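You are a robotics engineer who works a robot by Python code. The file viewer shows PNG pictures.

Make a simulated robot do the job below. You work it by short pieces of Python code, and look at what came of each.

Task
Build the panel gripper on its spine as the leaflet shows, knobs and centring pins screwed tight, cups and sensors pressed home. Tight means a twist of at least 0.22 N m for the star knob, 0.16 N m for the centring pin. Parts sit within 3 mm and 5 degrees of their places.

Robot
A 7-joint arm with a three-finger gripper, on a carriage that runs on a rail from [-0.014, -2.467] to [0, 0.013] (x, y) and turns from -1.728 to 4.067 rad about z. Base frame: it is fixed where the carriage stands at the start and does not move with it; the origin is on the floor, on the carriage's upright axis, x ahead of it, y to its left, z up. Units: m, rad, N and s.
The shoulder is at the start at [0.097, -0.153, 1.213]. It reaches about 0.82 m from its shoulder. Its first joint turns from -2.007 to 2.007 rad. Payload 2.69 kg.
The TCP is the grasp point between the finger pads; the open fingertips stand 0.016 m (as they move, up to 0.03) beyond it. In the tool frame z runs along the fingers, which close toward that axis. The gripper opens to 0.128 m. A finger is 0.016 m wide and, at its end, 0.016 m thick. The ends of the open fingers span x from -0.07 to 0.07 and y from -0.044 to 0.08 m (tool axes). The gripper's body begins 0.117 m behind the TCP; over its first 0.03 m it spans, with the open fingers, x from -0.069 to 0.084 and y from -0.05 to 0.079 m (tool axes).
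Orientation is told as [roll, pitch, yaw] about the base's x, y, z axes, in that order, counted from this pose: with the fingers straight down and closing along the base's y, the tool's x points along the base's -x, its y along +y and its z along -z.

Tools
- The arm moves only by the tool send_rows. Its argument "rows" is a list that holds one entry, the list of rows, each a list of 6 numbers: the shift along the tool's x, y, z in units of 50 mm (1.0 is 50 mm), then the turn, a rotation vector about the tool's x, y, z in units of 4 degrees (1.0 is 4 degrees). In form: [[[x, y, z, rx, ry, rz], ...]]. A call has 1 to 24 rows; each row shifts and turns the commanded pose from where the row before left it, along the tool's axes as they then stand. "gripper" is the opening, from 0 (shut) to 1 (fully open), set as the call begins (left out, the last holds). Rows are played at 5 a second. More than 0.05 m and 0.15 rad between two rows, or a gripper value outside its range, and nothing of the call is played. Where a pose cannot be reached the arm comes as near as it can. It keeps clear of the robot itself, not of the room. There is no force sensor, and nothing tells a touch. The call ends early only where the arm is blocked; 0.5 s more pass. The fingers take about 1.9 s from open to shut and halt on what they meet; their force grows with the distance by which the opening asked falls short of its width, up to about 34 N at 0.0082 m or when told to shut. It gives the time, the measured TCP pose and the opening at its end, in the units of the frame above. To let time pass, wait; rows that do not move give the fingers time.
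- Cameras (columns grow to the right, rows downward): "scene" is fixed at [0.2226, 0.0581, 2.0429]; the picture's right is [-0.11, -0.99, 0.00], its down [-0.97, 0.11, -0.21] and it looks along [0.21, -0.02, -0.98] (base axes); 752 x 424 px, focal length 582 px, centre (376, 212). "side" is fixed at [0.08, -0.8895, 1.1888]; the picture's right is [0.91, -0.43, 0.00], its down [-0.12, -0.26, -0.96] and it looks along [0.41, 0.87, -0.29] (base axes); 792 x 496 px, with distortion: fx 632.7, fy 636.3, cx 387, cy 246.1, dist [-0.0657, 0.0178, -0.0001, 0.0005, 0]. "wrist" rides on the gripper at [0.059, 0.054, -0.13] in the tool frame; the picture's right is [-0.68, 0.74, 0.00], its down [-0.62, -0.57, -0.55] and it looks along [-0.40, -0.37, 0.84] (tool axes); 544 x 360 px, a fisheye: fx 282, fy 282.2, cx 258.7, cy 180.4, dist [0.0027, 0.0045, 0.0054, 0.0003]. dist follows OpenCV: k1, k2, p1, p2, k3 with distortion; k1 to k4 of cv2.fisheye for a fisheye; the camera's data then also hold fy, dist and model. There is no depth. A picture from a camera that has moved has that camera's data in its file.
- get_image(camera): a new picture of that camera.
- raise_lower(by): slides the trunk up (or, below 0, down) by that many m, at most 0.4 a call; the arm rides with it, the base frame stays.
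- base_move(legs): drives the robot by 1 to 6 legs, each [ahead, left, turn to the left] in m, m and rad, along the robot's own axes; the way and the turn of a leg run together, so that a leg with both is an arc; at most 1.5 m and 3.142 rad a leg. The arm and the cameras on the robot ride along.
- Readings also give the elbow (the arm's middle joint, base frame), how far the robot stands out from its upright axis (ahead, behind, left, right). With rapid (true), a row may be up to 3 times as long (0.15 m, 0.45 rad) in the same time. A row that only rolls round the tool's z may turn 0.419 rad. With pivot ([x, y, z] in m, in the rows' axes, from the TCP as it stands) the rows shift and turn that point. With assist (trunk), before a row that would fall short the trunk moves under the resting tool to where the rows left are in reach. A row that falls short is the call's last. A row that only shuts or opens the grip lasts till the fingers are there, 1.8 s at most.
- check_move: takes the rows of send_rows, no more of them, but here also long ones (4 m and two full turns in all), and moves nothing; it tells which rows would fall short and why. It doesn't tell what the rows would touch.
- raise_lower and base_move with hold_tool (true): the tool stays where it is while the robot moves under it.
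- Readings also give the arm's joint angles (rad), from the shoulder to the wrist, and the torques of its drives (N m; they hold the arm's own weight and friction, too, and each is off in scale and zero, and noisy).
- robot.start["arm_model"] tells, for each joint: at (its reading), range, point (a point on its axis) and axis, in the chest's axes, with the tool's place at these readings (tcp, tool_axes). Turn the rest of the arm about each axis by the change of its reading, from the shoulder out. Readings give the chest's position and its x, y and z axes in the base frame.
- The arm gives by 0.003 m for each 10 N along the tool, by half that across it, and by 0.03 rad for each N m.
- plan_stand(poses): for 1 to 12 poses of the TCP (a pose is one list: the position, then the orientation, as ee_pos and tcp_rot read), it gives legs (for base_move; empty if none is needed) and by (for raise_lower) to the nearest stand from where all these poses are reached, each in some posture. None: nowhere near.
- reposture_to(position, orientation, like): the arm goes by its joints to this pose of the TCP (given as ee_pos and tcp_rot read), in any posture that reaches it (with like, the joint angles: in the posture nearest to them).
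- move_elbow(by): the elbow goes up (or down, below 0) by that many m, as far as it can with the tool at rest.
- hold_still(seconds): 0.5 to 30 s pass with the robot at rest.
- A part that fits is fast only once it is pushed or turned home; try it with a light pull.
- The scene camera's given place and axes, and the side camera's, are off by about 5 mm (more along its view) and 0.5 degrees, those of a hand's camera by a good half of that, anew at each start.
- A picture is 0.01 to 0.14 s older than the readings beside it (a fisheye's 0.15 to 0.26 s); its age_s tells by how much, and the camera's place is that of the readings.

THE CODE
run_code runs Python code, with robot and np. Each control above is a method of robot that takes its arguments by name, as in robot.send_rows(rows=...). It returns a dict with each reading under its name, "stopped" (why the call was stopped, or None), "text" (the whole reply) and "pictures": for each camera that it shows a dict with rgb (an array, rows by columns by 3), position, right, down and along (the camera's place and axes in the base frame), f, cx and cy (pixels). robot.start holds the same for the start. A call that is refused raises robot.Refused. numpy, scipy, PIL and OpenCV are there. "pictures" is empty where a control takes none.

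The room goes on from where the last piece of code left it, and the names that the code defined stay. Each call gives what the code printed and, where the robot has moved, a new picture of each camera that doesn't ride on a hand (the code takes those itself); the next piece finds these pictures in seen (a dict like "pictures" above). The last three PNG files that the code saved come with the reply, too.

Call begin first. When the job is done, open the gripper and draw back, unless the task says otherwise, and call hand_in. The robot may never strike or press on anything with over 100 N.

Request:
begin()

```text
The code runs in /workdir/runs/start0.
t: 0.0
ee_pos: [0.2499, -0.3586, 1.1041]
tcp_rot: [0.001, 0.001, 0.0]
grip_width: 0.1282
joint angles: [1.337, -0.407, 0.093, 2.222, -0.257, 0.965, -1.187]
joint torques: [-0.91, -0.17, -7.27, -4.7, -0.08, 0.06, 0.04]
elbow: [0.132, -0.2041, 1.5171]
trunk travel left (down, up): [-0.85, 0.14]
robot x, y, heading: [0.001, 0.0018, 0.004]
stands out: [0.33, 0.219, 0.223, 2.678]
chest position: [-0.0003, 0.0, 1.2325]
chest axes: [[1.0, 0.0, 0.0], [0.0, 1.0, 0.0], [0.0, 0.0, 1.0]]
at 0 s; pictures: scene, side
```

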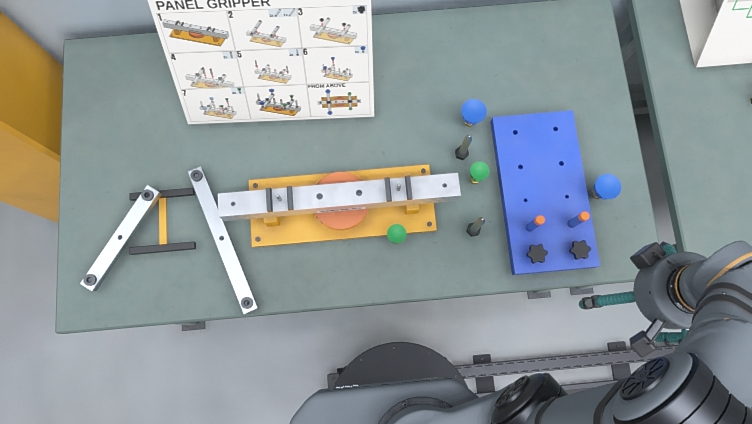

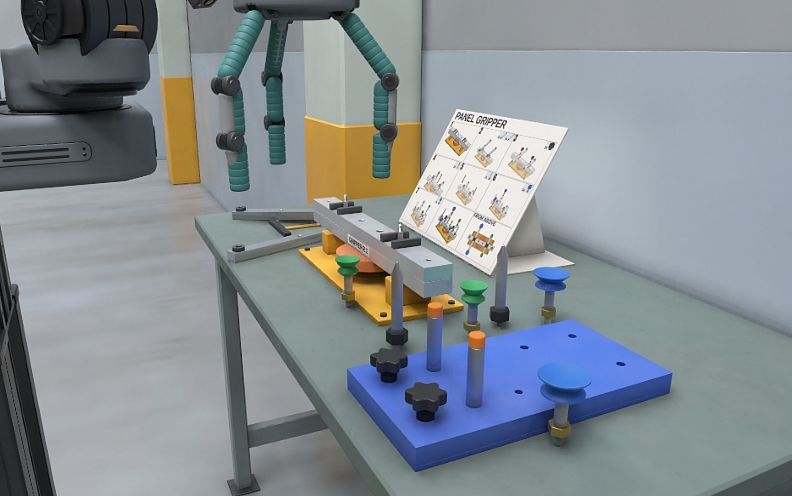

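```python
import cv2, time
from PIL import Image
print(robot.start.keys())
for k,v in robot.start.items():
    if k!='pictures': print(k, v)
for k,p in robot.start['pictures'].items():
    print(k,{a:b for a,b in p.items() if a!='rgb'})
def save(name,rgb,crop=None,s=1):
    im=rgb if crop is None else rgb[crop[1]:crop[3],crop[0]:crop[2]]
    if s!=1: im=cv2.resize(im,None,fx=s,fy=s,interpolation=cv2.INTER_CUBIC)
    Image.fromarray(im).save(name)
P0=robot.start['pictures']
save('a.png',P0['scene']['rgb'],(140,0,390,130),5)
save('b.png',P0['side']['rgb'],(390,100,580,280),6)
w=robot.get_image(camera='wrist')
print({a:b for a,b in w['pictures']['wrist'].items() if a!='rgb'})
save('c.png',w['pictures']['wrist']['rgb'],None,2)
```

```text
dict_keys(['stopped', 'text', 't', 'ee_pos', 'tcp_rot', 'grip_width', 'joint angles', 'joint torques', 'elbow', 'trunk travel left (down, up)', 'robot x, y, heading', 'stands out', 'chest position', 'chest axes', 'pictures', 'arm_model'])
stopped None
text t: 0.0
ee_pos: [0.2499, -0.3586, 1.1041]
tcp_rot: [0.001, 0.001, 0.0]
grip_width: 0.1282
joint angles: [1.337, -0.407, 0.093, 2.222, -0.257, 0.965, -1.187]
joint torques: [-0.91, -0.17, -7.27, -4.7, -0.08, 0.06, 0.04]
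elbow: [0.132, -0.2041, 1.5171]
trunk travel left (down, up): [-0.85, 0.14]
robot x, y, heading: [0.001, 0.0018, 0.004]
stands out: [0.33, 0.219, 0.223, 2.678]
chest position: [-0.0003, 0.0, 1.2325]
chest axes: [[1.0, 0.0, 0.0], [0.0, 1.0, 0.0], [0.0, 0.0, 1.0]]
t 0.0
ee_pos [0.2499, -0.3586, 1.1041]
tcp_rot [0.001, 0.001, 0.0]
grip_width 0.1282
joint angles [1.337, -0.407, 0.093, 2.222, -0.257, 0.965, -1.187]
joint torques [-0.91, -0.17, -7.27, -4.7, -0.08, 0.06, 0.04]
elbow [0.132, -0.2041, 1.5171]
trunk travel left (down, up) [-0.85, 0.14]
robot x, y, heading [0.001, 0.0018, 0.004]
stands out [0.33, 0.219, 0.223, 2.678]
chest position [-0.0003, 0.0, 1.2325]
chest axes [[1.0, 0.0, 0.0], [0.0, 1.0, 0.0], [0.0, 0.0, 1.0]]
arm_model {'at': [1.33622, -0.40596, 0.09303, 2.22215, -0.25621, 0.96447, -1.18613], 'range': [[-1.95477, 1.95477], [-2.35619, 2.35619], [-0.31416, 2.70526], [0.03491, 2.56563], [-2.86234, 2.86234], [-2.86234, 2.86234], [-3.00197, 3.00197]], 'point': [[0.06, 0.0, -0.1], [0.0965, -0.1527, -0.02], [0.0965, -0.1527, 0.0], [0.1333, -0.2021, 0.2827], [0.1803, -0.2652, 0.258], [0.25, -0.3586, 0.1506], [0.25, -0.3586, 0.0806]], 'axis': [[0.0, 0.0, -1.0], [0.0, 0.0, -1.0], [0.8018, 0.5976, 0.0], [0.8018, 0.5976, 0.0], [0.4395, -0.5897, -0.6775], [0.8026, 0.3248, -0.5002], [-0.0001, 0.0, -1.0]], 'slides': [False, False, False, False, False, False, False], 'tcp': [0.25, -0.3586, -0.1294], 'tool_axes': [[-1.0, 0.0001, 0.0001], [0.0001, 1.0, 0.0], [-0.0001, 0.0, -1.0]]}
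scene {'position': array([0.2226, 0.0581, 2.0429]), 'right': array([-0.1121, -0.9937,  0.    ]), 'down': array([-0.9712,  0.1095, -0.2117]), 'along': array([ 0.2104, -0.0237, -0.9773]), 'f': 582.5, 'cx': 376.0, 'cy': 212.0, 'age_s': 0.038}
wrist {'position': array([ 0.1903, -0.3056,  1.2352]), 'right': array([ 6.775e-01,  7.355e-01, -7.000e-04]), 'down': array([ 0.6147, -0.5658,  0.5495]), 'along': array([ 0.4038, -0.3727, -0.8354]), 'f': 282.0, 'cx': 258.7, 'cy': 180.4, 'fy': 282.2, 'dist': array([0.0027, 0.0045, 0.0054, 0.0003]), 'model': 'fisheye', 'age_s': 0.221}
side {'position': array([ 0.08  , -0.8895,  1.1888]), 'right': array([ 0.9051, -0.4253,  0.    ]), 'down': array([-0.1225, -0.2607, -0.9576]), 'along': array([ 0.4073,  0.8667, -0.288 ]), 'f': 632.7, 'cx': 387.0, 'cy': 246.1, 'fy': 636.3, 'dist': array([-0.0657,  0.0178, -0.0001,  0.0005,  0.    ]), 'model': 'radial', 'age_s': 0.015}
{'position': array([ 0.1903, -0.3056,  1.2352]), 'right': array([ 6.775e-01,  7.355e-01, -7.000e-04]), 'down': array([ 0.6147, -0.5658,  0.5495]), 'along': array([ 0.4038, -0.3727, -0.8354]), 'f': 282.0, 'cx': 258.7, 'cy': 180.4, 'fy': 282.2, 'dist': array([0.0027, 0.0045, 0.0054, 0.0003]), 'model': 'fisheye', 'age_s': 0.221}
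at 0 s; pictures: a.png, b.png, c.png
```

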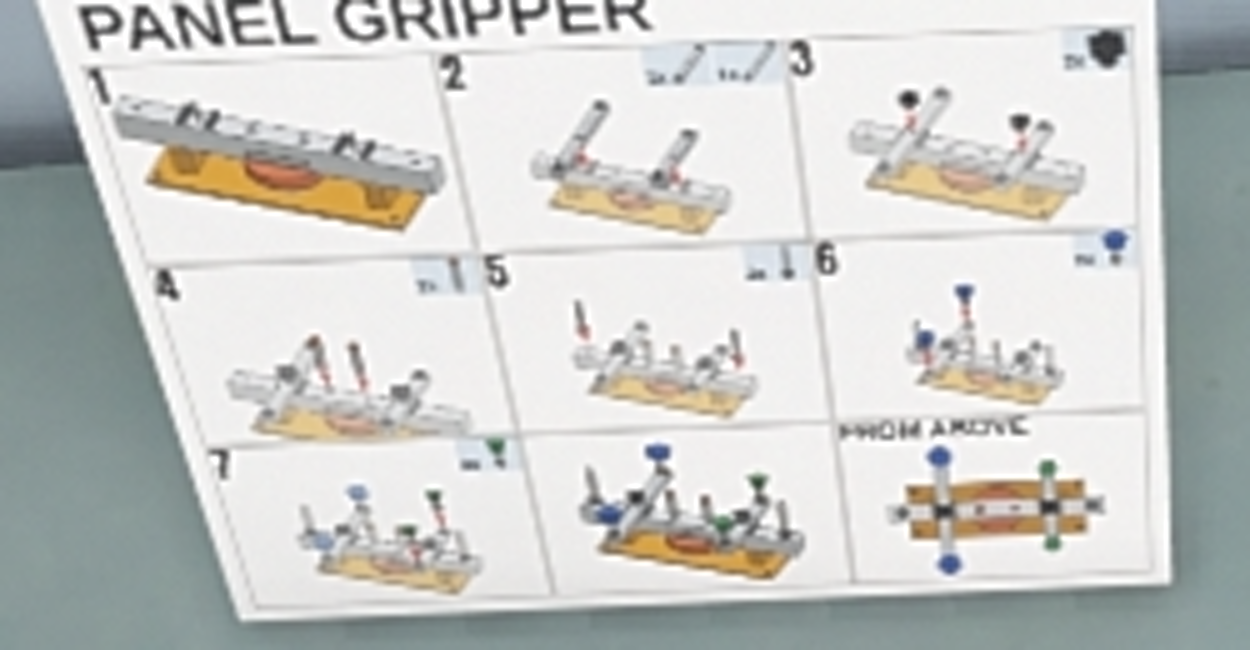

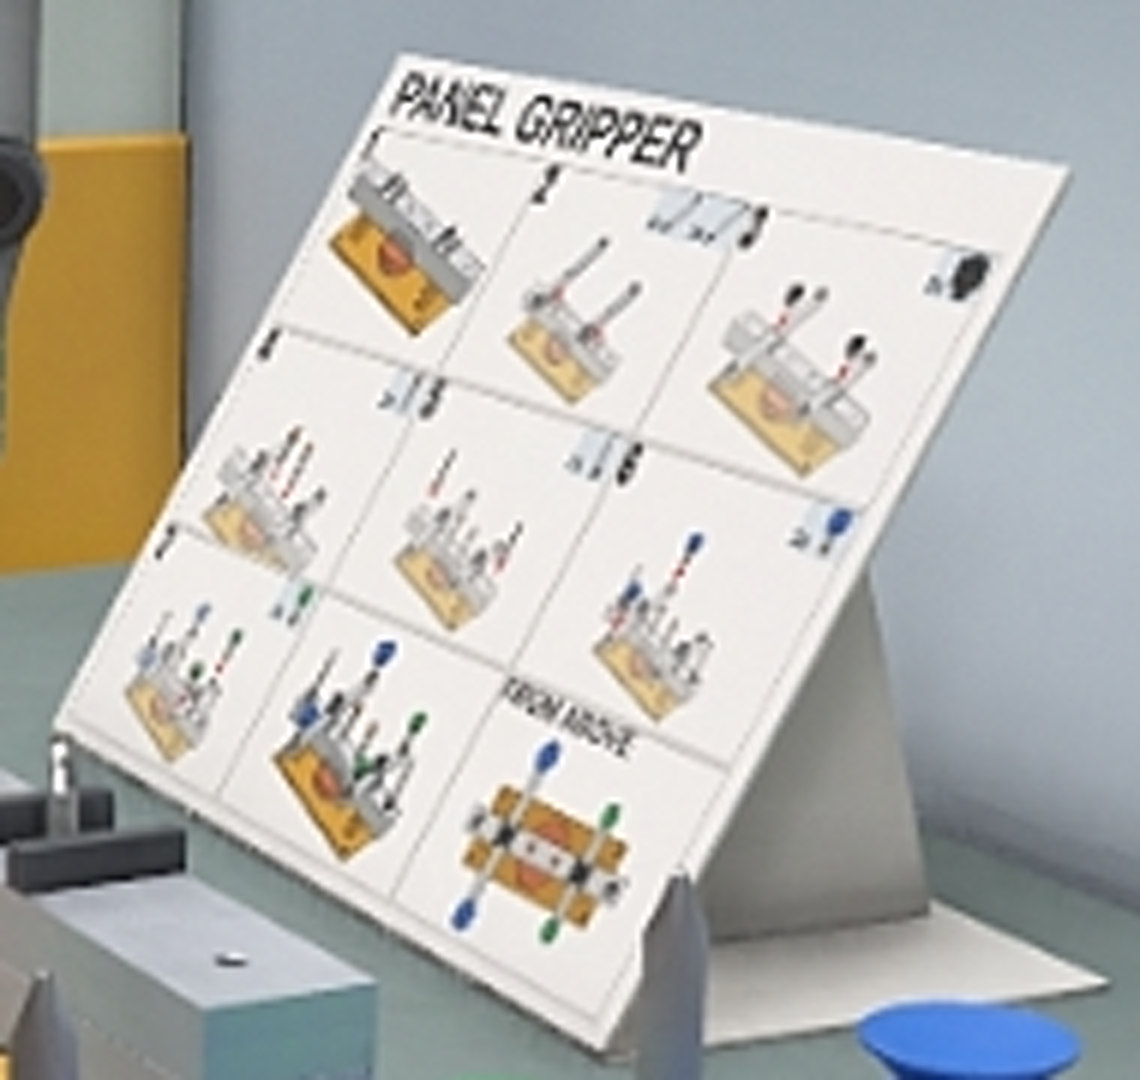

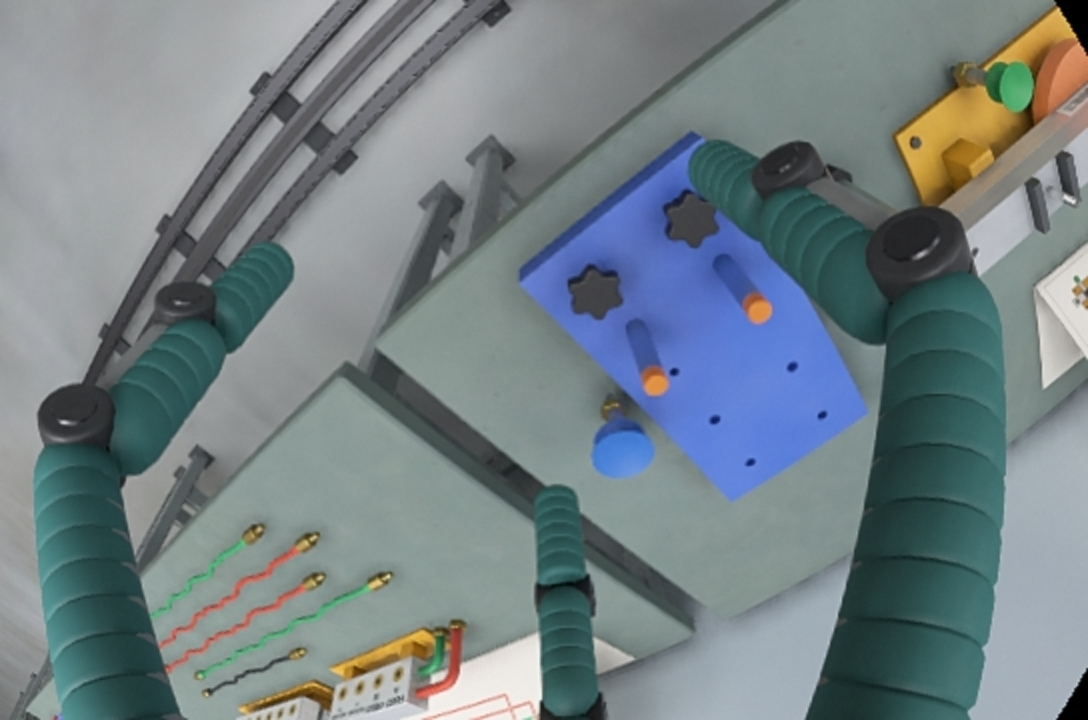

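```python
from scipy.spatial.transform import Rotation as Rot
from scipy.optimize import least_squares
np.set_printoptions(precision=4,suppress=True,linewidth=160)
def camR(p): 
    M=np.array([p['right'],p['down'],p['along']],float)
    u,s,vt=np.linalg.svd(M); return u@vt
def proj(p,X):
    X=np.atleast_2d(np.array(X,float)); c=(X-p['position'])@camR(p).T
    m=p.get('model'); fx=p['f']; fy=p.get('fy',fx)
    if m=='fisheye':
        r=np.hypot(c[:,0],c[:,1])+1e-12; th=np.arctan2(r,c[:,2]); k=p['dist']
        td=th*(1+k[0]*th**2+k[1]*th**4+k[2]*th**6+k[3]*th**8)
        x=c[:,0]/r*td; y=c[:,1]/r*td
    else:
        x=c[:,0]/c[:,2]; y=c[:,1]/c[:,2]
        if m=='radial':
            k1,k2,p1,p2,k3=p['dist']; r2=x*x+y*y; g=1+k1*r2+k2*r2**2+k3*r2**3
            x,y=x*g+2*p1*x*y+p2*(r2+2*x*x), y*g+p1*(r2+2*y*y)+2*p2*x*y
    return np.stack([fx*x+p['cx'],fy*y+p['cy']],1)
def ray(p,uv):
    uv=np.atleast_2d(np.array(uv,float)); m=p.get('model'); fx=p['f']; fy=p.get('fy',fx)
    x=(uv[:,0]-p['cx'])/fx; y=(uv[:,1]-p['cy'])/fy
    if m=='fisheye':
        td=np.hypot(x,y)+1e-12; th=td.copy(); k=p['dist']
        for _ in range(12): th=td/(1+k[0]*th**2+k[1]*th**4+k[2]*th**6+k[3]*th**8)
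        d=np.stack([x/td*np.sin(th),y/td*np.sin(th),np.cos(th)],1)
    else:
        if m=='radial':
            K=np.array([[fx,0,p['cx']],[0,fy,p['cy']],[0,0,1]])
            q=cv2.undistortPoints(uv.reshape(-1,1,2),K,np.array(p['dist'])).reshape(-1,2); x,y=q[:,0],q[:,1]
        d=np.stack([x,y,np.ones_like(x)],1)
    d=d@camR(p); return d/np.linalg.norm(d,axis=1,keepdims=True)
def onz(p,uv,z):
    d=ray(p,uv); t=(z-p['position'][2])/d[:,2]; return np.squeeze(p['position']+d*t[:,None])
def tri(obs):
    A=np.zeros((3,3)); b=np.zeros(3)
    for p,uv in obs:
        d=ray(p,uv)[0]; M=np.eye(3)-np.outer(d,d); A+=M; b+=M@p['position']
    X=np.linalg.solve(A,b)
    return X,[np.round(proj(p,X)[0]-uv,1) for p,uv in obs]
sc,sd=P0['scene'],P0['side']
pts={'knobA':((538,253),(388,356)),'knobB':((581,249),(425,392)),'sensA':((539,220),(435,305)),'sensB':((584,216),(477,334)),
'blue1':((474,111),(551,273)),'blue2':((608,186),(565,374)),'green1':((479,171),(473,286)),'green2':((397,233),(347,259)),
'pin1':((468,136),(503,246)),'pin2':((481,217),(397,262)),'trayc':((513,274),(347,369)),'trayc2':((599,265),(417,448)),'trayc3':((574,111),(672,374)),
'platec':((437,230),(378,319)),'sp_end':((459,195),(430,268)),'sp_end2':((458,174),(452,264)),'bar_end':((247,302),(238,246))}
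for k,(a,b) in pts.items(): print(k,*tri([(sc,a),(sd,b)]))
save('a.png',sc['rgb'],(60,130,360,330),4)
save('b.png',sc['rgb'],(340,80,640,290),4)
save('c.png',sd['rgb'],(200,170,690,480),3)
```

```text
knobA [ 0.3582 -0.2922  0.8586] [array([ 0.4, -1.7]), array([-2.9,  0.7])]
knobB [ 0.3572 -0.3819  0.8584] [array([ 0.5, -2. ]), array([-4.,  1.])]
sensA [ 0.4183 -0.291   0.9101] [array([ 0.7, -2.2]), array([-3.7,  1. ])]
sensB [ 0.4167 -0.3816  0.9109] [array([ 0.9, -2.5]), array([-4.8,  1.4])]
blue1 [ 0.6672 -0.2012  0.8848] [array([ 0.3, -0.7]), array([-1. ,  0.4])]
blue2 [ 0.4769 -0.4526  0.8849] [array([ 1. , -2.1]), array([-4.5,  1.4])]
green1 [ 0.537  -0.1928  0.8824] [array([ 0.4, -1.1]), array([-1.6,  0.5])]
green2 [ 0.4247 -0.0075  0.8835] [array([ 0. , -0.2]), array([-0.3,  0.1])]
pin1 [ 0.5997 -0.172   0.9265] [array([ 0.4, -0.8]), array([-1.2,  0.4])]
pin2 [ 0.4307 -0.1724  0.9266] [array([ 0.1, -0.4]), array([-0.6,  0.2])]
trayc [ 0.3253 -0.2426  0.8256] [array([ 0.4, -2.2]), array([-3.8,  0.8])]
trayc2 [ 0.3243 -0.4249  0.8275] [array([ 0.6, -2.6]), array([-5.6,  1.3])]
trayc3 [ 0.6632 -0.4333  0.8324] [array([ 0.6, -1. ]), array([-2.1,  0.7])]
platec [ 0.435  -0.0979  0.815 ] [array([ 0.2, -0.9]), array([-1.3,  0.3])]
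sp_end [ 0.4911 -0.1432  0.899 ] [array([ 1. , -3.1]), array([-4.4,  1.2])]
sp_end2 [ 0.5306 -0.1454  0.9011] [array([ 0.4, -1.1]), array([-1.6,  0.5])]
bar_end [0.3227 0.3145 0.8305] [array([-0.1,  1. ]), array([ 1.1, -0.1])]
at 0 s; pictures: a.png, b.png, c.png
```

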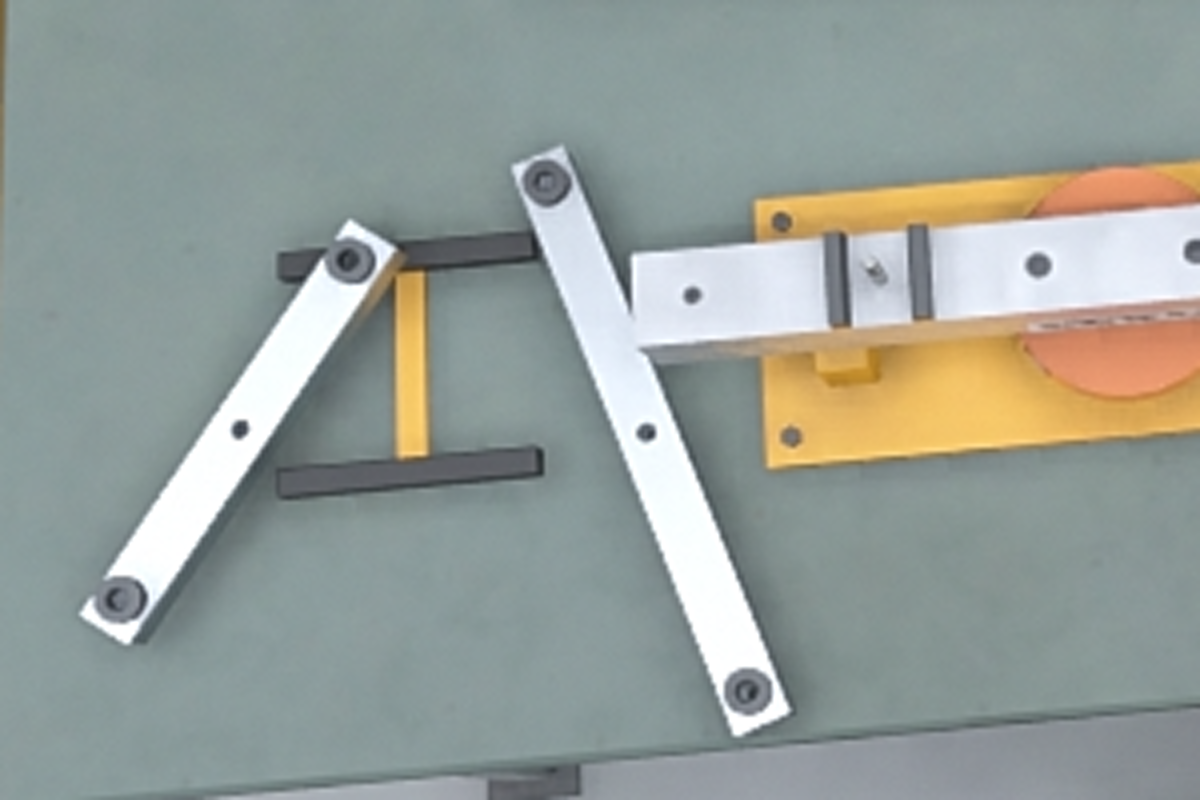

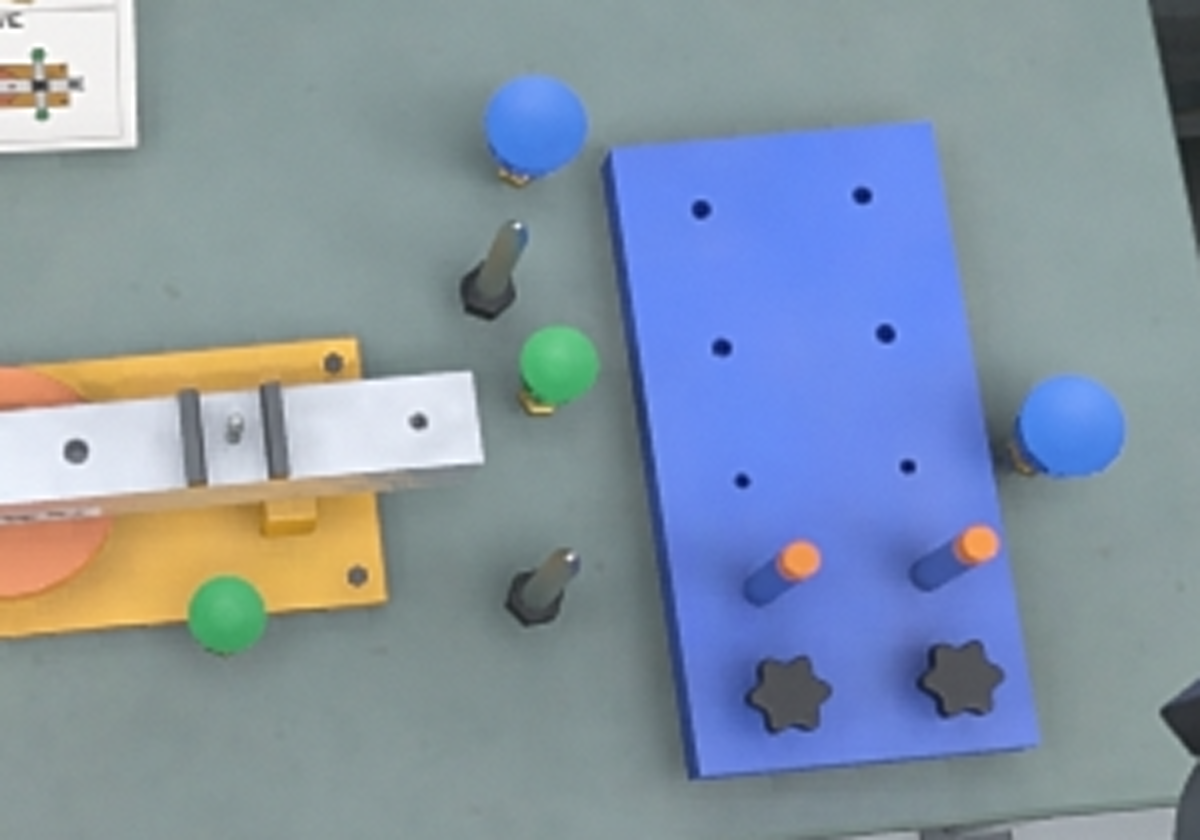

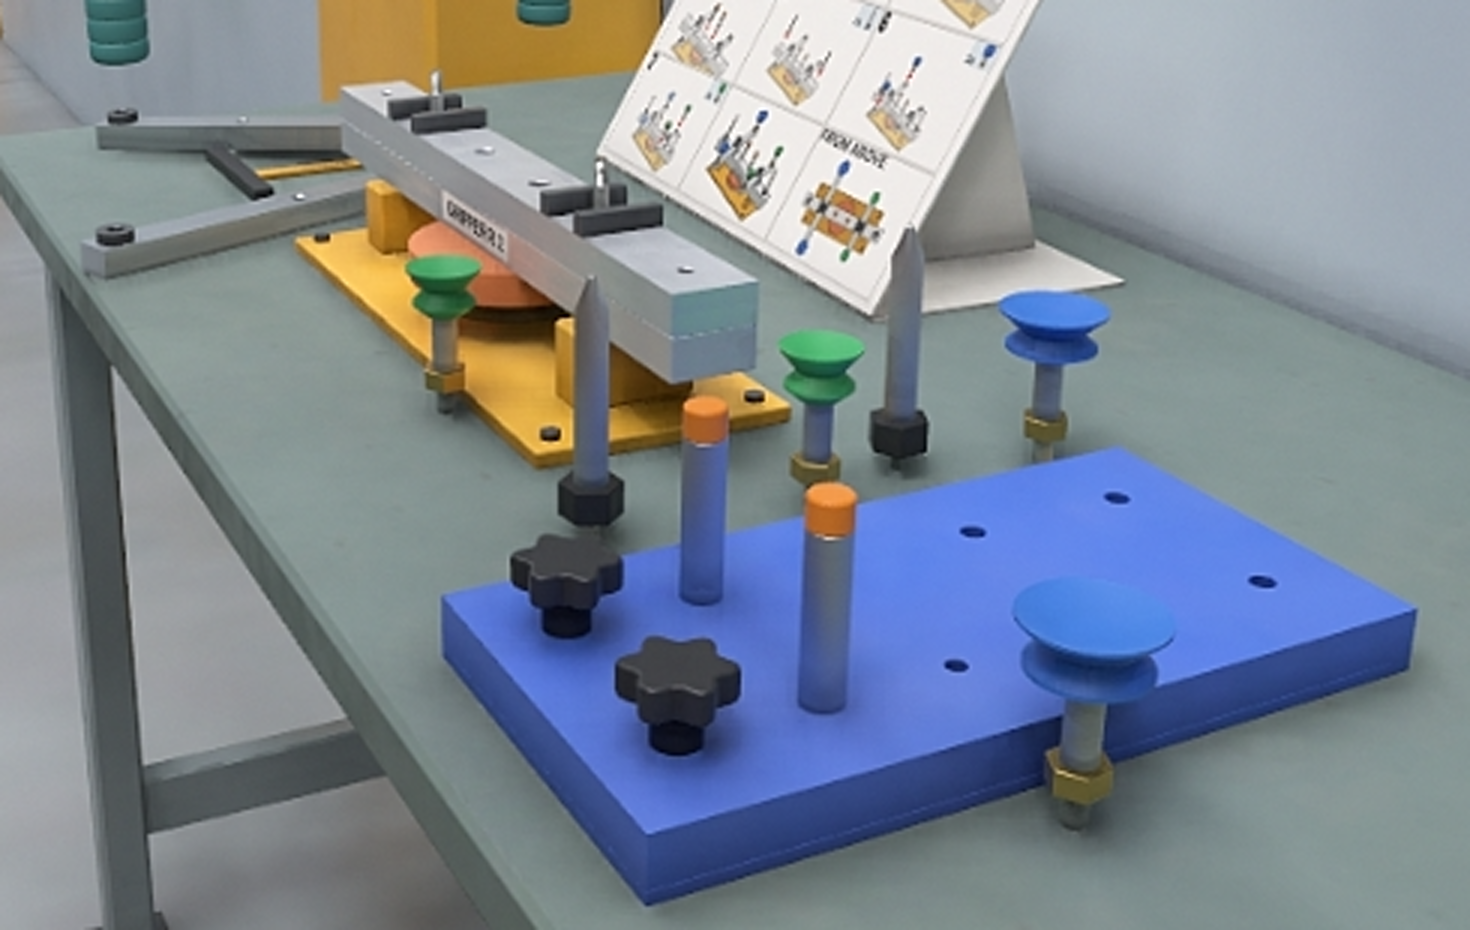

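```python
for k,(a,b) in {'lfBR':((374,116),(490,275)),'lfBL':((188,123),(399,221)),'cell3':((366,5),(560,139)),'cell1':((157,13),(451,122))}.items(): print(k,*tri([(sc,a),(sd,b)]))
R0=np.diag([-1.,1,-1])
def e2R(e): return Rot.from_euler('xyz',e).as_matrix()@R0
def R2e(R): return Rot.from_matrix(R@R0.T).as_euler('xyz')
def Ryaw(deg): return e2R([0,0,np.radians(deg)])
S={'last':robot.start}
def upd(r):
    S['last']=r; return r
def pose(r=None):
    r=r or S['last']; return np.array(r['ee_pos'],float),e2R(r['tcp_rot'])
def st(r=None):
    r=r or S['last']
    print('t %.1f'%r['t'],'pos',np.array(r['ee_pos']),'rot',np.round(np.degrees(r['tcp_rot']),2),'w',r['grip_width'],'q',np.round(r['joint angles'],2),'stop',r['stopped'])
def mkrows(p0,Ra,p1,Rb,step=0.04,rstep=0.13,nmin=1):
    rv=Rot.from_matrix(Ra.T@Rb).as_rotvec()
    n=max(nmin,int(np.ceil(np.linalg.norm(p1-p0)/step-1e-9)),int(np.ceil(np.linalg.norm(rv)/rstep-1e-9)))
    rows=[];R=Ra.copy(); dR=Rot.from_rotvec(rv/n).as_matrix()
    for i in range(n):
        rows.append(list(map(float,np.r_[R.T@(p1-p0)/n/0.05,rv/n/np.radians(4)]))); R=R@dR
    return rows
p,R=pose()
rows=mkrows(p,R,np.array([0.45,-0.1,1.12]),Ryaw(43))
print(robot.check_move(rows=[rows])['text'])
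```

```text
lfBR [0.7077 0.008  0.8099] [array([-0.,  0.]), array([ 0., -0.])]
lfBL [0.7335 0.4246 0.811 ] [array([-0.4,  1.7]), array([ 1.6, -0.4])]
cell3 [0.8412 0.0064 1.0459] [array([ 0.6, -1.2]), array([-1.3,  0.6])]
cell1 [0.8619 0.4059 1.0418] [array([-1. ,  3.4]), array([ 2.7, -1. ])]
every row is in reach
at 0 s; pictures: scene, side
```

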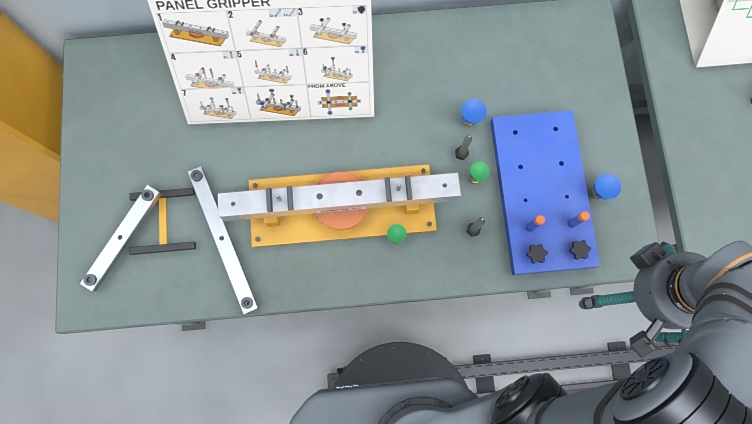

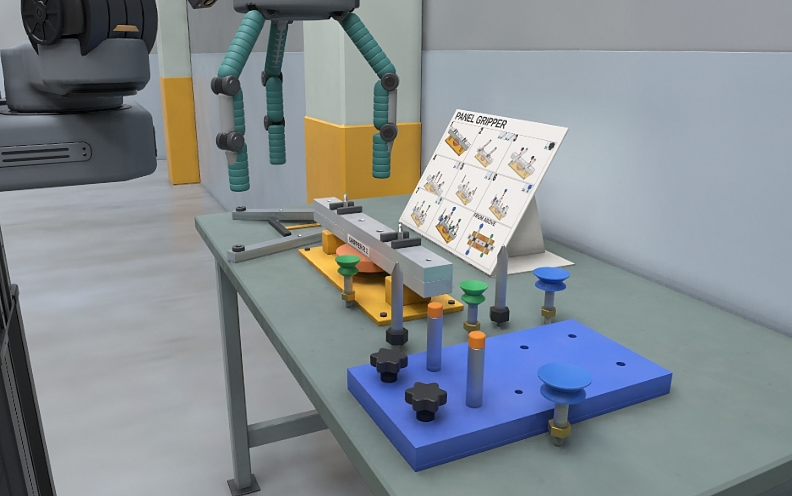

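```python
def send(rows,g=None,**kw):
    r=None
    for i in range(0,len(rows),24):
        a=dict(rows=[rows[i:i+24]],**kw)
        if g is not None: a['gripper']=float(g)
        r=upd(robot.send_rows(**a))
        if r['stopped']: print('STOPPED',r['stopped']); break
    return r
def go(p1,R1=None,g=None,step=0.04,rstep=0.13,q=False,**kw):
    p,R=pose(); R1=R if R1 is None else R1
    if np.isscalar(R1): R1=Ryaw(R1)
    r=send(mkrows(p,R,np.array(p1,float),R1,step,rstep),g,**kw)
    if not q: st()
    return r
IM={}
def snap(name,cam='wrist'):
    r=robot.get_image(camera=cam); p=r['pictures'][cam]
    if 'ee_pos' in r: upd(r)
    p['tcp'],p['R']=pose(); p['w']=S['last']['grip_width']; IM[name]=p; return p
r=go([0.45,-0.1,1.12],43)
print(r['text'])
snap('s1'); save('a.png',IM['s1']['rgb'],None,2)
r=go([0.55,0.15,1.08],43)
robot.hold_still(seconds=0.5)
snap('s2'); save('b.png',IM['s2']['rgb'],None,2)
```

```text
t 2.5 pos [ 0.4476 -0.1     1.1176] rot [ 0.    0.46 42.97] w 0.1282 q [ 0.69 -0.69  0.1   2.14 -0.29  1.05 -1.03] stop None
t: 2.5
ee_pos: [0.4476, -0.1, 1.1176]
tcp_rot: [0.0, 0.008, 0.75]
grip_width: 0.1282
joint angles: [0.686, -0.688, 0.101, 2.143, -0.29, 1.054, -1.03]
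joint torques: [-0.59, -0.23, -7.67, -4.61, -0.04, -0.03, 0.01]
elbow: [0.2463, -0.0991, 1.5155]
joints allow a turn about the tool's z of: [4.538, -1.92]
trunk travel left (down, up): [-0.85, 0.14]
robot x, y, heading: [0.001, 0.0018, 0.004]
stands out: [0.536, 0.218, 0.223, 2.678]
chest position: [-0.0005, -0.0004, 1.2325]
chest axes: [[1.0, 0.0, 0.0002], [0.0, 1.0, 0.0003], [-0.0002, -0.0003, 1.0]]
t 4.5 pos [0.5515 0.1454 1.0832] rot [-0.17 -0.29 42.91] w 0.1282 q [ 0.18 -0.65  0.5   1.69 -0.3   1.11 -0.57] stop None
at 5 s; pictures: scene, side, a.png, b.png
```

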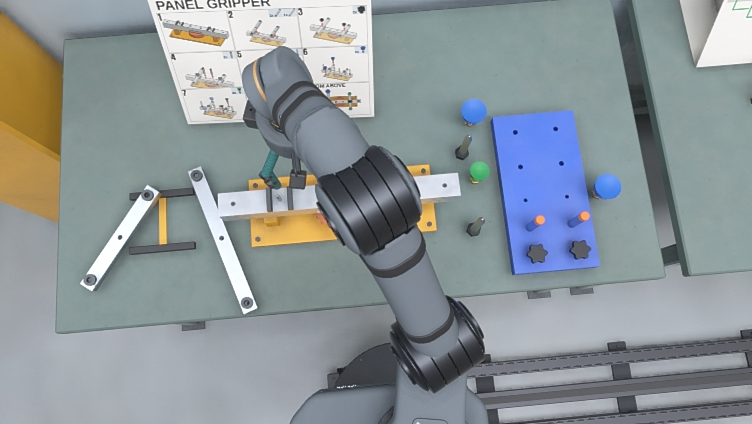

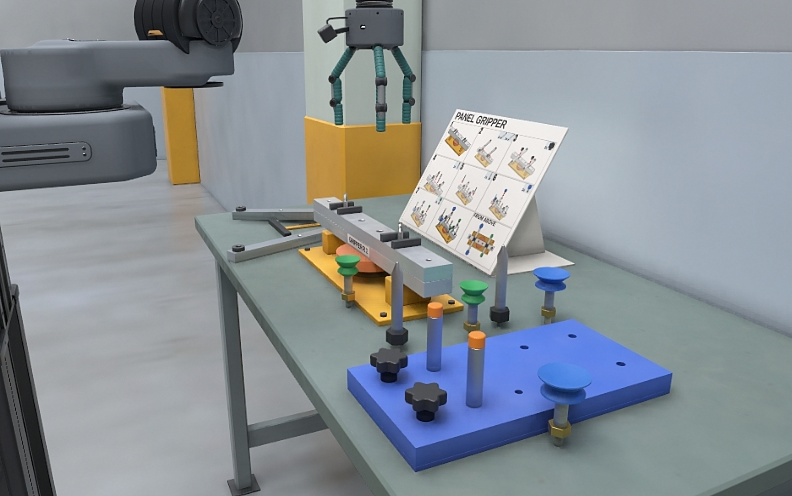

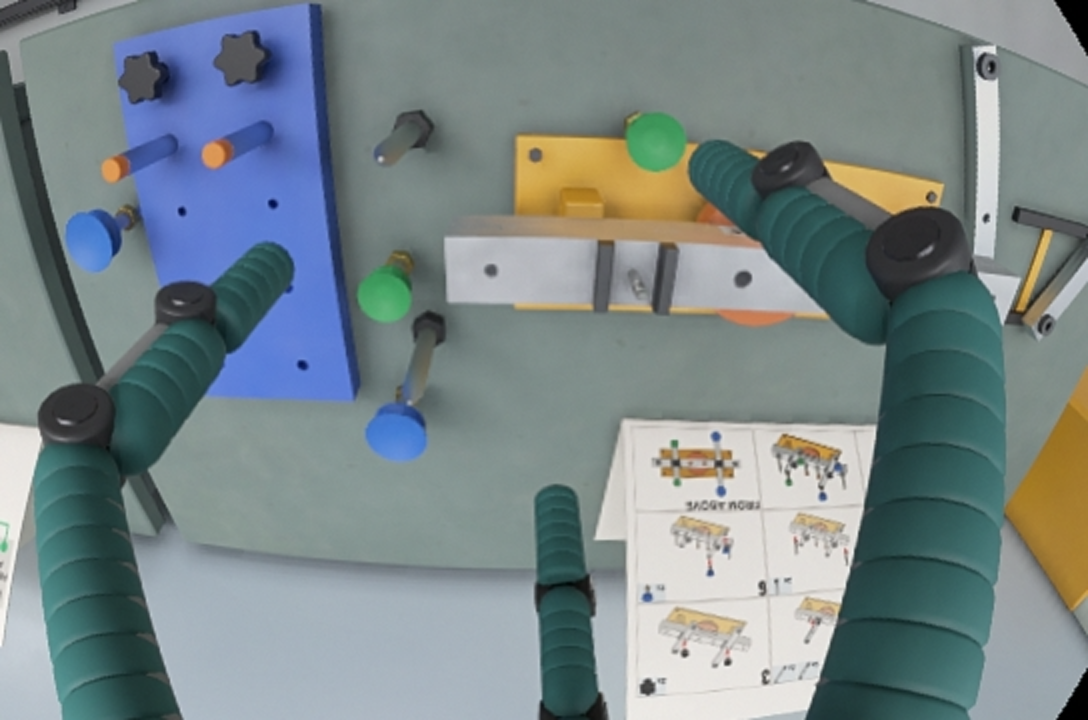

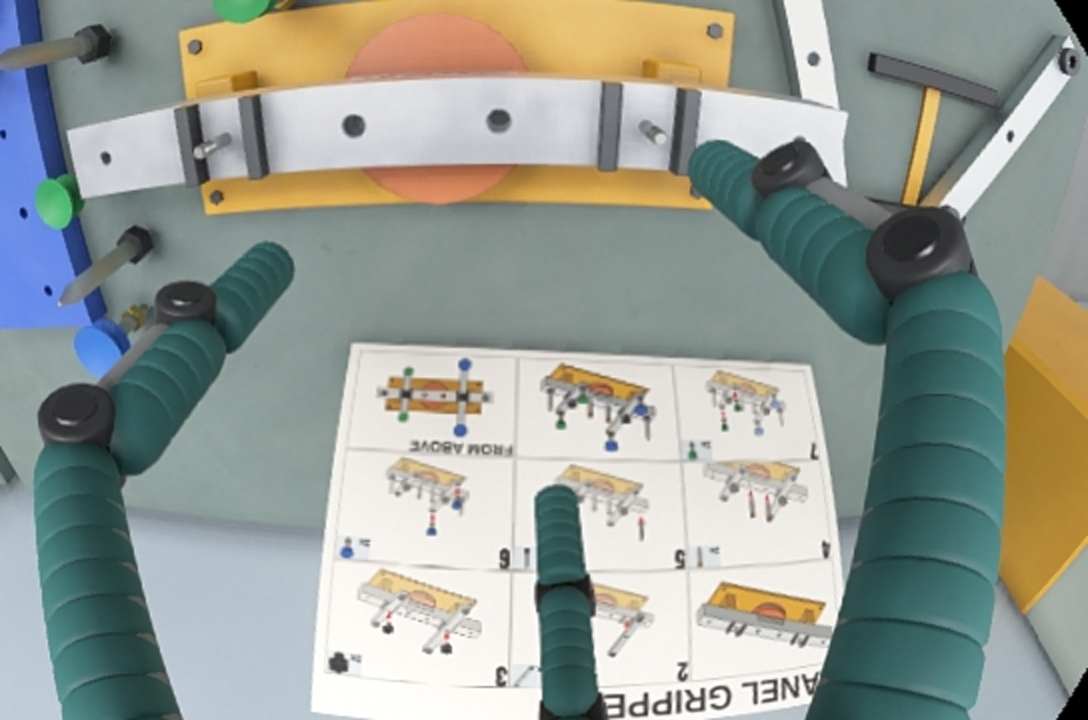

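```python
r=send([[0,0,0,0,0,0]]*2); st()
r=send([[0,0,0,0,0,0]]*2); st()
r=send([[0,0,0.02,0,0,0]]); st()
r=send([[0,0,-0.02,0,0,0]]); st()
r=go([0.66,0.17,1.0],43,step=0.03)
r=send([[0,0,0,0,0,0]]*2); st()
snap('l1'); save('a.png',IM['l1']['rgb'][::-1,::-1].copy(),(90,0,470,300),4)
```

```text
t 5.4 pos [0.5519 0.1457 1.0833] rot [ 0.   -0.34 43.03] w 0.1282 q [ 0.18 -0.65  0.5   1.69 -0.3   1.11 -0.57] stop None
t 5.9 pos [0.5519 0.1458 1.0832] rot [ 0.   -0.34 43.03] w 0.1282 q [ 0.18 -0.65  0.5   1.69 -0.3   1.11 -0.57] stop None
t 6.5 pos [0.5534 0.1481 1.0811] rot [-0.06 -0.4  42.91] w 0.1282 q [ 0.17 -0.65  0.5   1.69 -0.3   1.11 -0.57] stop None
t 6.9 pos [0.5523 0.1479 1.0838] rot [-0.11 -0.4  43.03] w 0.1282 q [ 0.17 -0.65  0.5   1.69 -0.3   1.11 -0.57] stop None
t 8.9 pos [0.6581 0.1708 1.0009] rot [ 0.17  0.11 42.91] w 0.1282 q [ 0.02 -0.4   0.97  1.12 -0.34  1.23 -0.71] stop None
t 9.3 pos [0.6582 0.1709 1.0009] rot [ 0.17  0.11 42.91] w 0.1282 q [ 0.02 -0.4   0.97  1.12 -0.34  1.23 -0.71] stop None
at 9 s; pictures: scene, side, a.png
```

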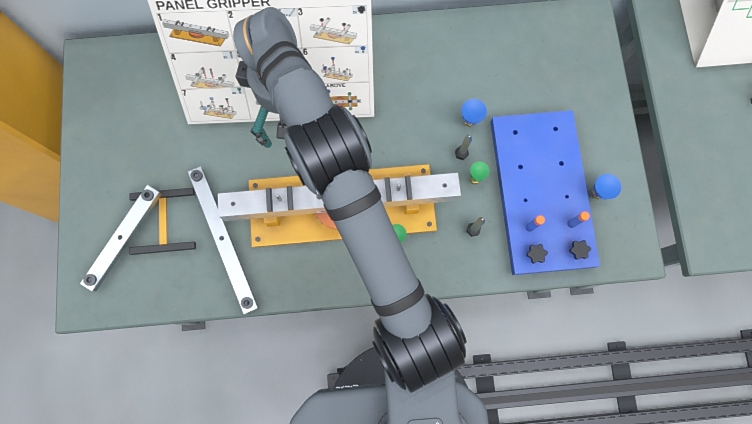

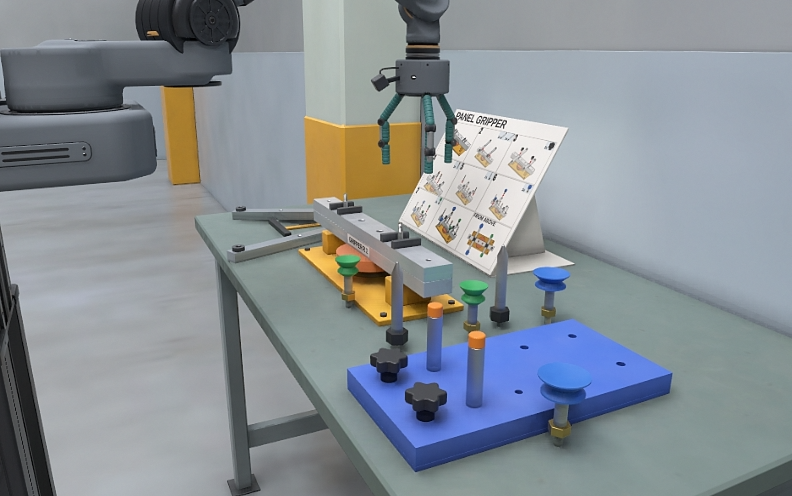

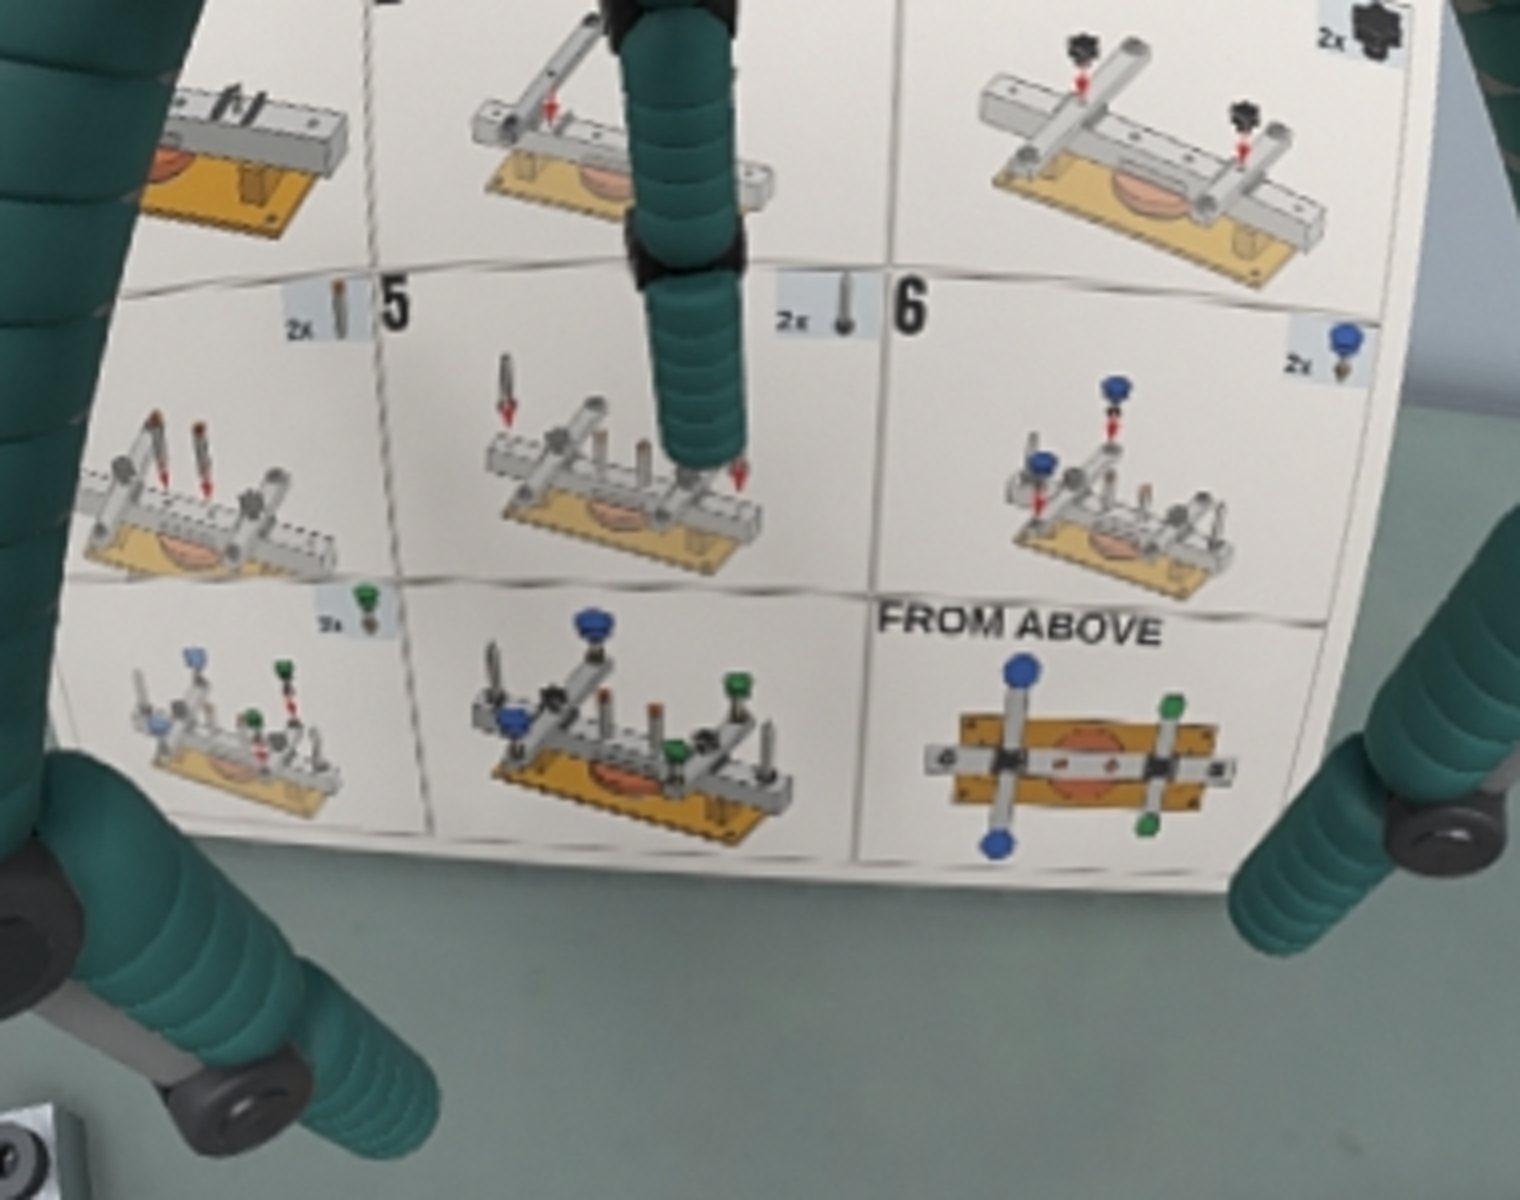

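```python
def apply_rows(p,R,rows):
    p=p.copy();R=R.copy()
    for r in rows:
        r=np.array(r,float); p=p+R@r[:3]*0.05; R=R@Rot.from_rotvec(r[3:]*np.radians(4)).as_matrix()
    return p,R
cp,cR=np.array([0.2499,-0.3586,1.1041]),R0.copy()
for (m,e,t) in [([0.2499,-0.3586,1.1041],[0.001,0.001,0],[0.45,-0.1,1.12]),([0.4476,-0.1,1.1176],[0,0.008,0.75],[0.55,0.15,1.08]),([0.5523,0.1479,1.0838],np.radians([-0.11,-0.4,43.03]),[0.66,0.17,1.0])]:
    cp,cR=apply_rows(cp,cR,mkrows(np.array(m),e2R(e),np.array(t),Ryaw(43)))
    print(cp,np.degrees(R2e(cR)))
C={'p':cp,'R':cR}
LOG=[]
def send(rows,g=None,**kw):
    r=None
    for i in range(0,len(rows),24):
        a=dict(rows=[rows[i:i+24]],**kw)
        if g is not None: a['gripper']=float(g)
        r=upd(robot.send_rows(**a))
        C['p'],C['R']=apply_rows(C['p'],C['R'],rows[i:i+24])
        LOG.append((C['p'].copy(),C['R'].copy(),{k:v for k,v in r.items() if k not in('pictures','text')}))
        if r['stopped']: print('STOPPED',r['stopped'],r['text']); break
    return r
def err():
    p,R=pose(); return (p-C['p'])*1000, np.degrees(Rot.from_matrix(R@C['R'].T).as_rotvec())
def st():
    r=S['last']; e,a=err()
    print('t%.0f'%r['t'],'p',np.array(r['ee_pos']),'rot',np.round(np.degrees(r['tcp_rot']),1),'w',r['grip_width'],'e',np.round(e,1),np.round(a,2),'q',np.round(r['joint angles'],2))
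def go(p1,R1=None,g=None,step=0.04,rstep=0.13,q=False,pad=0,nmin=1,**kw):
    R1=C['R'] if R1 is None else R1
    if np.isscalar(R1): R1=Ryaw(R1)
    r=send(mkrows(C['p'],C['R'],np.array(p1,float),R1,step,rstep,nmin)+[[0]*6]*pad,g,**kw)
    if not q: st()
    return r
go([0.60,0.17,1.03],43)
for i in range(3): send([[0]*6]*3); st()
go([0.50,0.30,1.03],43,pad=3)
for i in range(2): send([[0]*6]*3); st()
snap('s3')
for i in range(5): go(C['p']+[0.001,0,0],pad=1)
for i in range(5): go(C['p']+[0,0.001,0],pad=1)
for i in range(5): go(C['p']+[0,0,-0.001],pad=1)
save('a.png',IM['s3']['rgb'],None,2)
```

```text
[ 0.45   -0.1     1.1199] [-0.081  -0.0028 43.    ]
[0.5525 0.1502 1.0842] [-0.0812 -0.4612 43.0288]
[0.6602 0.1724 1.0004] [ 0.0288 -0.0611 42.999 ]
t10 p [0.601  0.1689 1.0273] rot [ 0.2  0.  42.9] w 0.1282 e [ 1.  -1.1 -2.7] [ 0.13  0.12 -0.09] q [ 0.11 -0.56  0.74  1.48 -0.29  1.08 -0.59]
t11 p [0.601  0.1689 1.0273] rot [ 0.2  0.1 42.9] w 0.1282 e [ 1.  -1.1 -2.7] [ 0.05  0.2  -0.09] q [ 0.1  -0.55  0.74  1.48 -0.29  1.08 -0.59]
t12 p [0.601  0.1689 1.0273] rot [ 0.2  0.1 42.9] w 0.1282 e [ 1.  -1.1 -2.7] [ 0.05  0.2  -0.09] q [ 0.1  -0.55  0.74  1.48 -0.29  1.08 -0.59]
t12 p [0.601  0.1688 1.0273] rot [ 0.2  0.1 42.9] w 0.1282 e [ 1.  -1.2 -2.7] [ 0.05  0.2  -0.09] q [ 0.1  -0.55  0.74  1.48 -0.29  1.08 -0.59]
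t14 p [0.5029 0.3014 1.032 ] rot [ 0.2  0.1 42.9] w 0.1282 e [2.9 1.4 2. ] [ 0.05  0.2  -0.09] q [-0.03 -0.77  0.68  1.57 -0.28  1.03 -0.23]
t15 p [0.501  0.3008 1.0331] rot [ 0.2  0.1 42.9] w 0.1282 e [1.  0.8 3.1] [ 0.05  0.2  -0.09] q [-0.03 -0.77  0.68  1.58 -0.27  1.03 -0.22]
t16 p [0.5011 0.3007 1.0331] rot [ 0.2  0.1 42.9] w 0.1282 e [1.1 0.7 3.1] [ 0.05  0.2  -0.09] q [-0.03 -0.77  0.68  1.58 -0.27  1.03 -0.22]
t17 p [0.5044 0.3008 1.0321] rot [ 0.2  0.1 42.9] w 0.1282 e [3.4 0.8 2.1] [ 0.05  0.2  -0.09] q [-0.03 -0.77  0.68  1.57 -0.28  1.03 -0.23]
t17 p [0.5034 0.3011 1.0309] rot [ 0.2  0.1 42.9] w 0.1282 e [1.4 1.1 0.9] [ 0.05  0.2  -0.09] q [-0.04 -0.77  0.69  1.57 -0.27  1.03 -0.23]
t18 p [0.5046 0.3015 1.0315] rot [ 0.2  0.1 42.9] w 0.1282 e [1.6 1.5 1.5] [ 0.05  0.2  -0.09] q [-0.03 -0.76  0.69  1.57 -0.27  1.03 -0.23]
t18 p [0.5022 0.2991 1.0299] rot [ 0.2  0.1 42.9] w 0.1282 e [-1.8 -0.9 -0.1] [ 0.05  0.2  -0.09] q [-0.03 -0.76  0.69  1.57 -0.27  1.03 -0.23]
t19 p [0.5057 0.3009 1.0301] rot [ 0.2  0.1 42.9] w 0.1282 e [0.7 0.9 0.1] [ 0.05  0.2  -0.09] q [-0.04 -0.76  0.69  1.57 -0.27  1.03 -0.23]
t19 p [0.5056 0.301  1.0301] rot [ 0.2  0.1 42.9] w 0.1282 e [0.6 0.  0.1] [ 0.05  0.2  -0.09] q [-0.04 -0.76  0.69  1.57 -0.27  1.03 -0.23]
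t20 p [0.5054 0.3022 1.0301] rot [ 0.2  0.1 42.9] w 0.1282 e [0.4 0.2 0.1] [ 0.05  0.2  -0.09] q [-0.04 -0.76  0.7   1.56 -0.28  1.04 -0.23]
t20 p [0.5045 0.3042 1.0294] rot [ 0.2  0.1 42.9] w 0.1282 e [-0.5  1.2 -0.6] [ 0.05  0.2  -0.09] q [-0.04 -0.76  0.7   1.56 -0.28  1.03 -0.23]
t21 p [0.5056 0.3032 1.0299] rot [ 0.2  0.1 42.9] w 0.1282 e [ 0.6 -0.8 -0.1] [ 0.05  0.2  -0.09] q [-0.04 -0.76  0.7   1.56 -0.28  1.04 -0.23]
t21 p [0.505  0.3063 1.0296] rot [ 0.2  0.1 42.9] w 0.1282 e [ 0.   1.3 -0.4] [ 0.05  0.2  -0.09] q [-0.04 -0.76  0.7   1.56 -0.28  1.04 -0.22]
t22 p [0.5035 0.3058 1.0294] rot [ 0.2  0.1 42.9] w 0.1282 e [-1.5  0.8  0.4] [ 0.05  0.2  -0.09] q [-0.04 -0.76  0.7   1.56 -0.27  1.03 -0.22]
t22 p [0.5057 0.3061 1.0278] rot [ 0.2  0.1 42.9] w 0.1282 e [ 0.7  1.1 -0.2] [ 0.05  0.2  -0.09] q [-0.04 -0.76  0.7   1.55 -0.28  1.04 -0.23]
t23 p [0.5048 0.3062 1.027 ] rot [ 0.2  0.1 42.9] w 0.1282 e [-0.2  1.2 -0. ] [ 0.05  0.2  -0.09] q [-0.04 -0.76  0.71  1.55 -0.27  1.03 -0.22]
t23 p [0.5042 0.3056 1.0243] rot [ 0.2  0.1 42.9] w 0.1282 e [-0.8  0.6 -1.7] [ 0.05  0.2  -0.09] q [-0.04 -0.76  0.71  1.56 -0.27  1.02 -0.22]
t24 p [0.5045 0.3054 1.0241] rot [ 0.2  0.1 42.9] w 0.1282 e [-0.5  0.4 -0.9] [ 0.05  0.2  -0.09] q [-0.04 -0.76  0.71  1.56 -0.27  1.02 -0.22]
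at 24 s; pictures: scene, side, a.png
```

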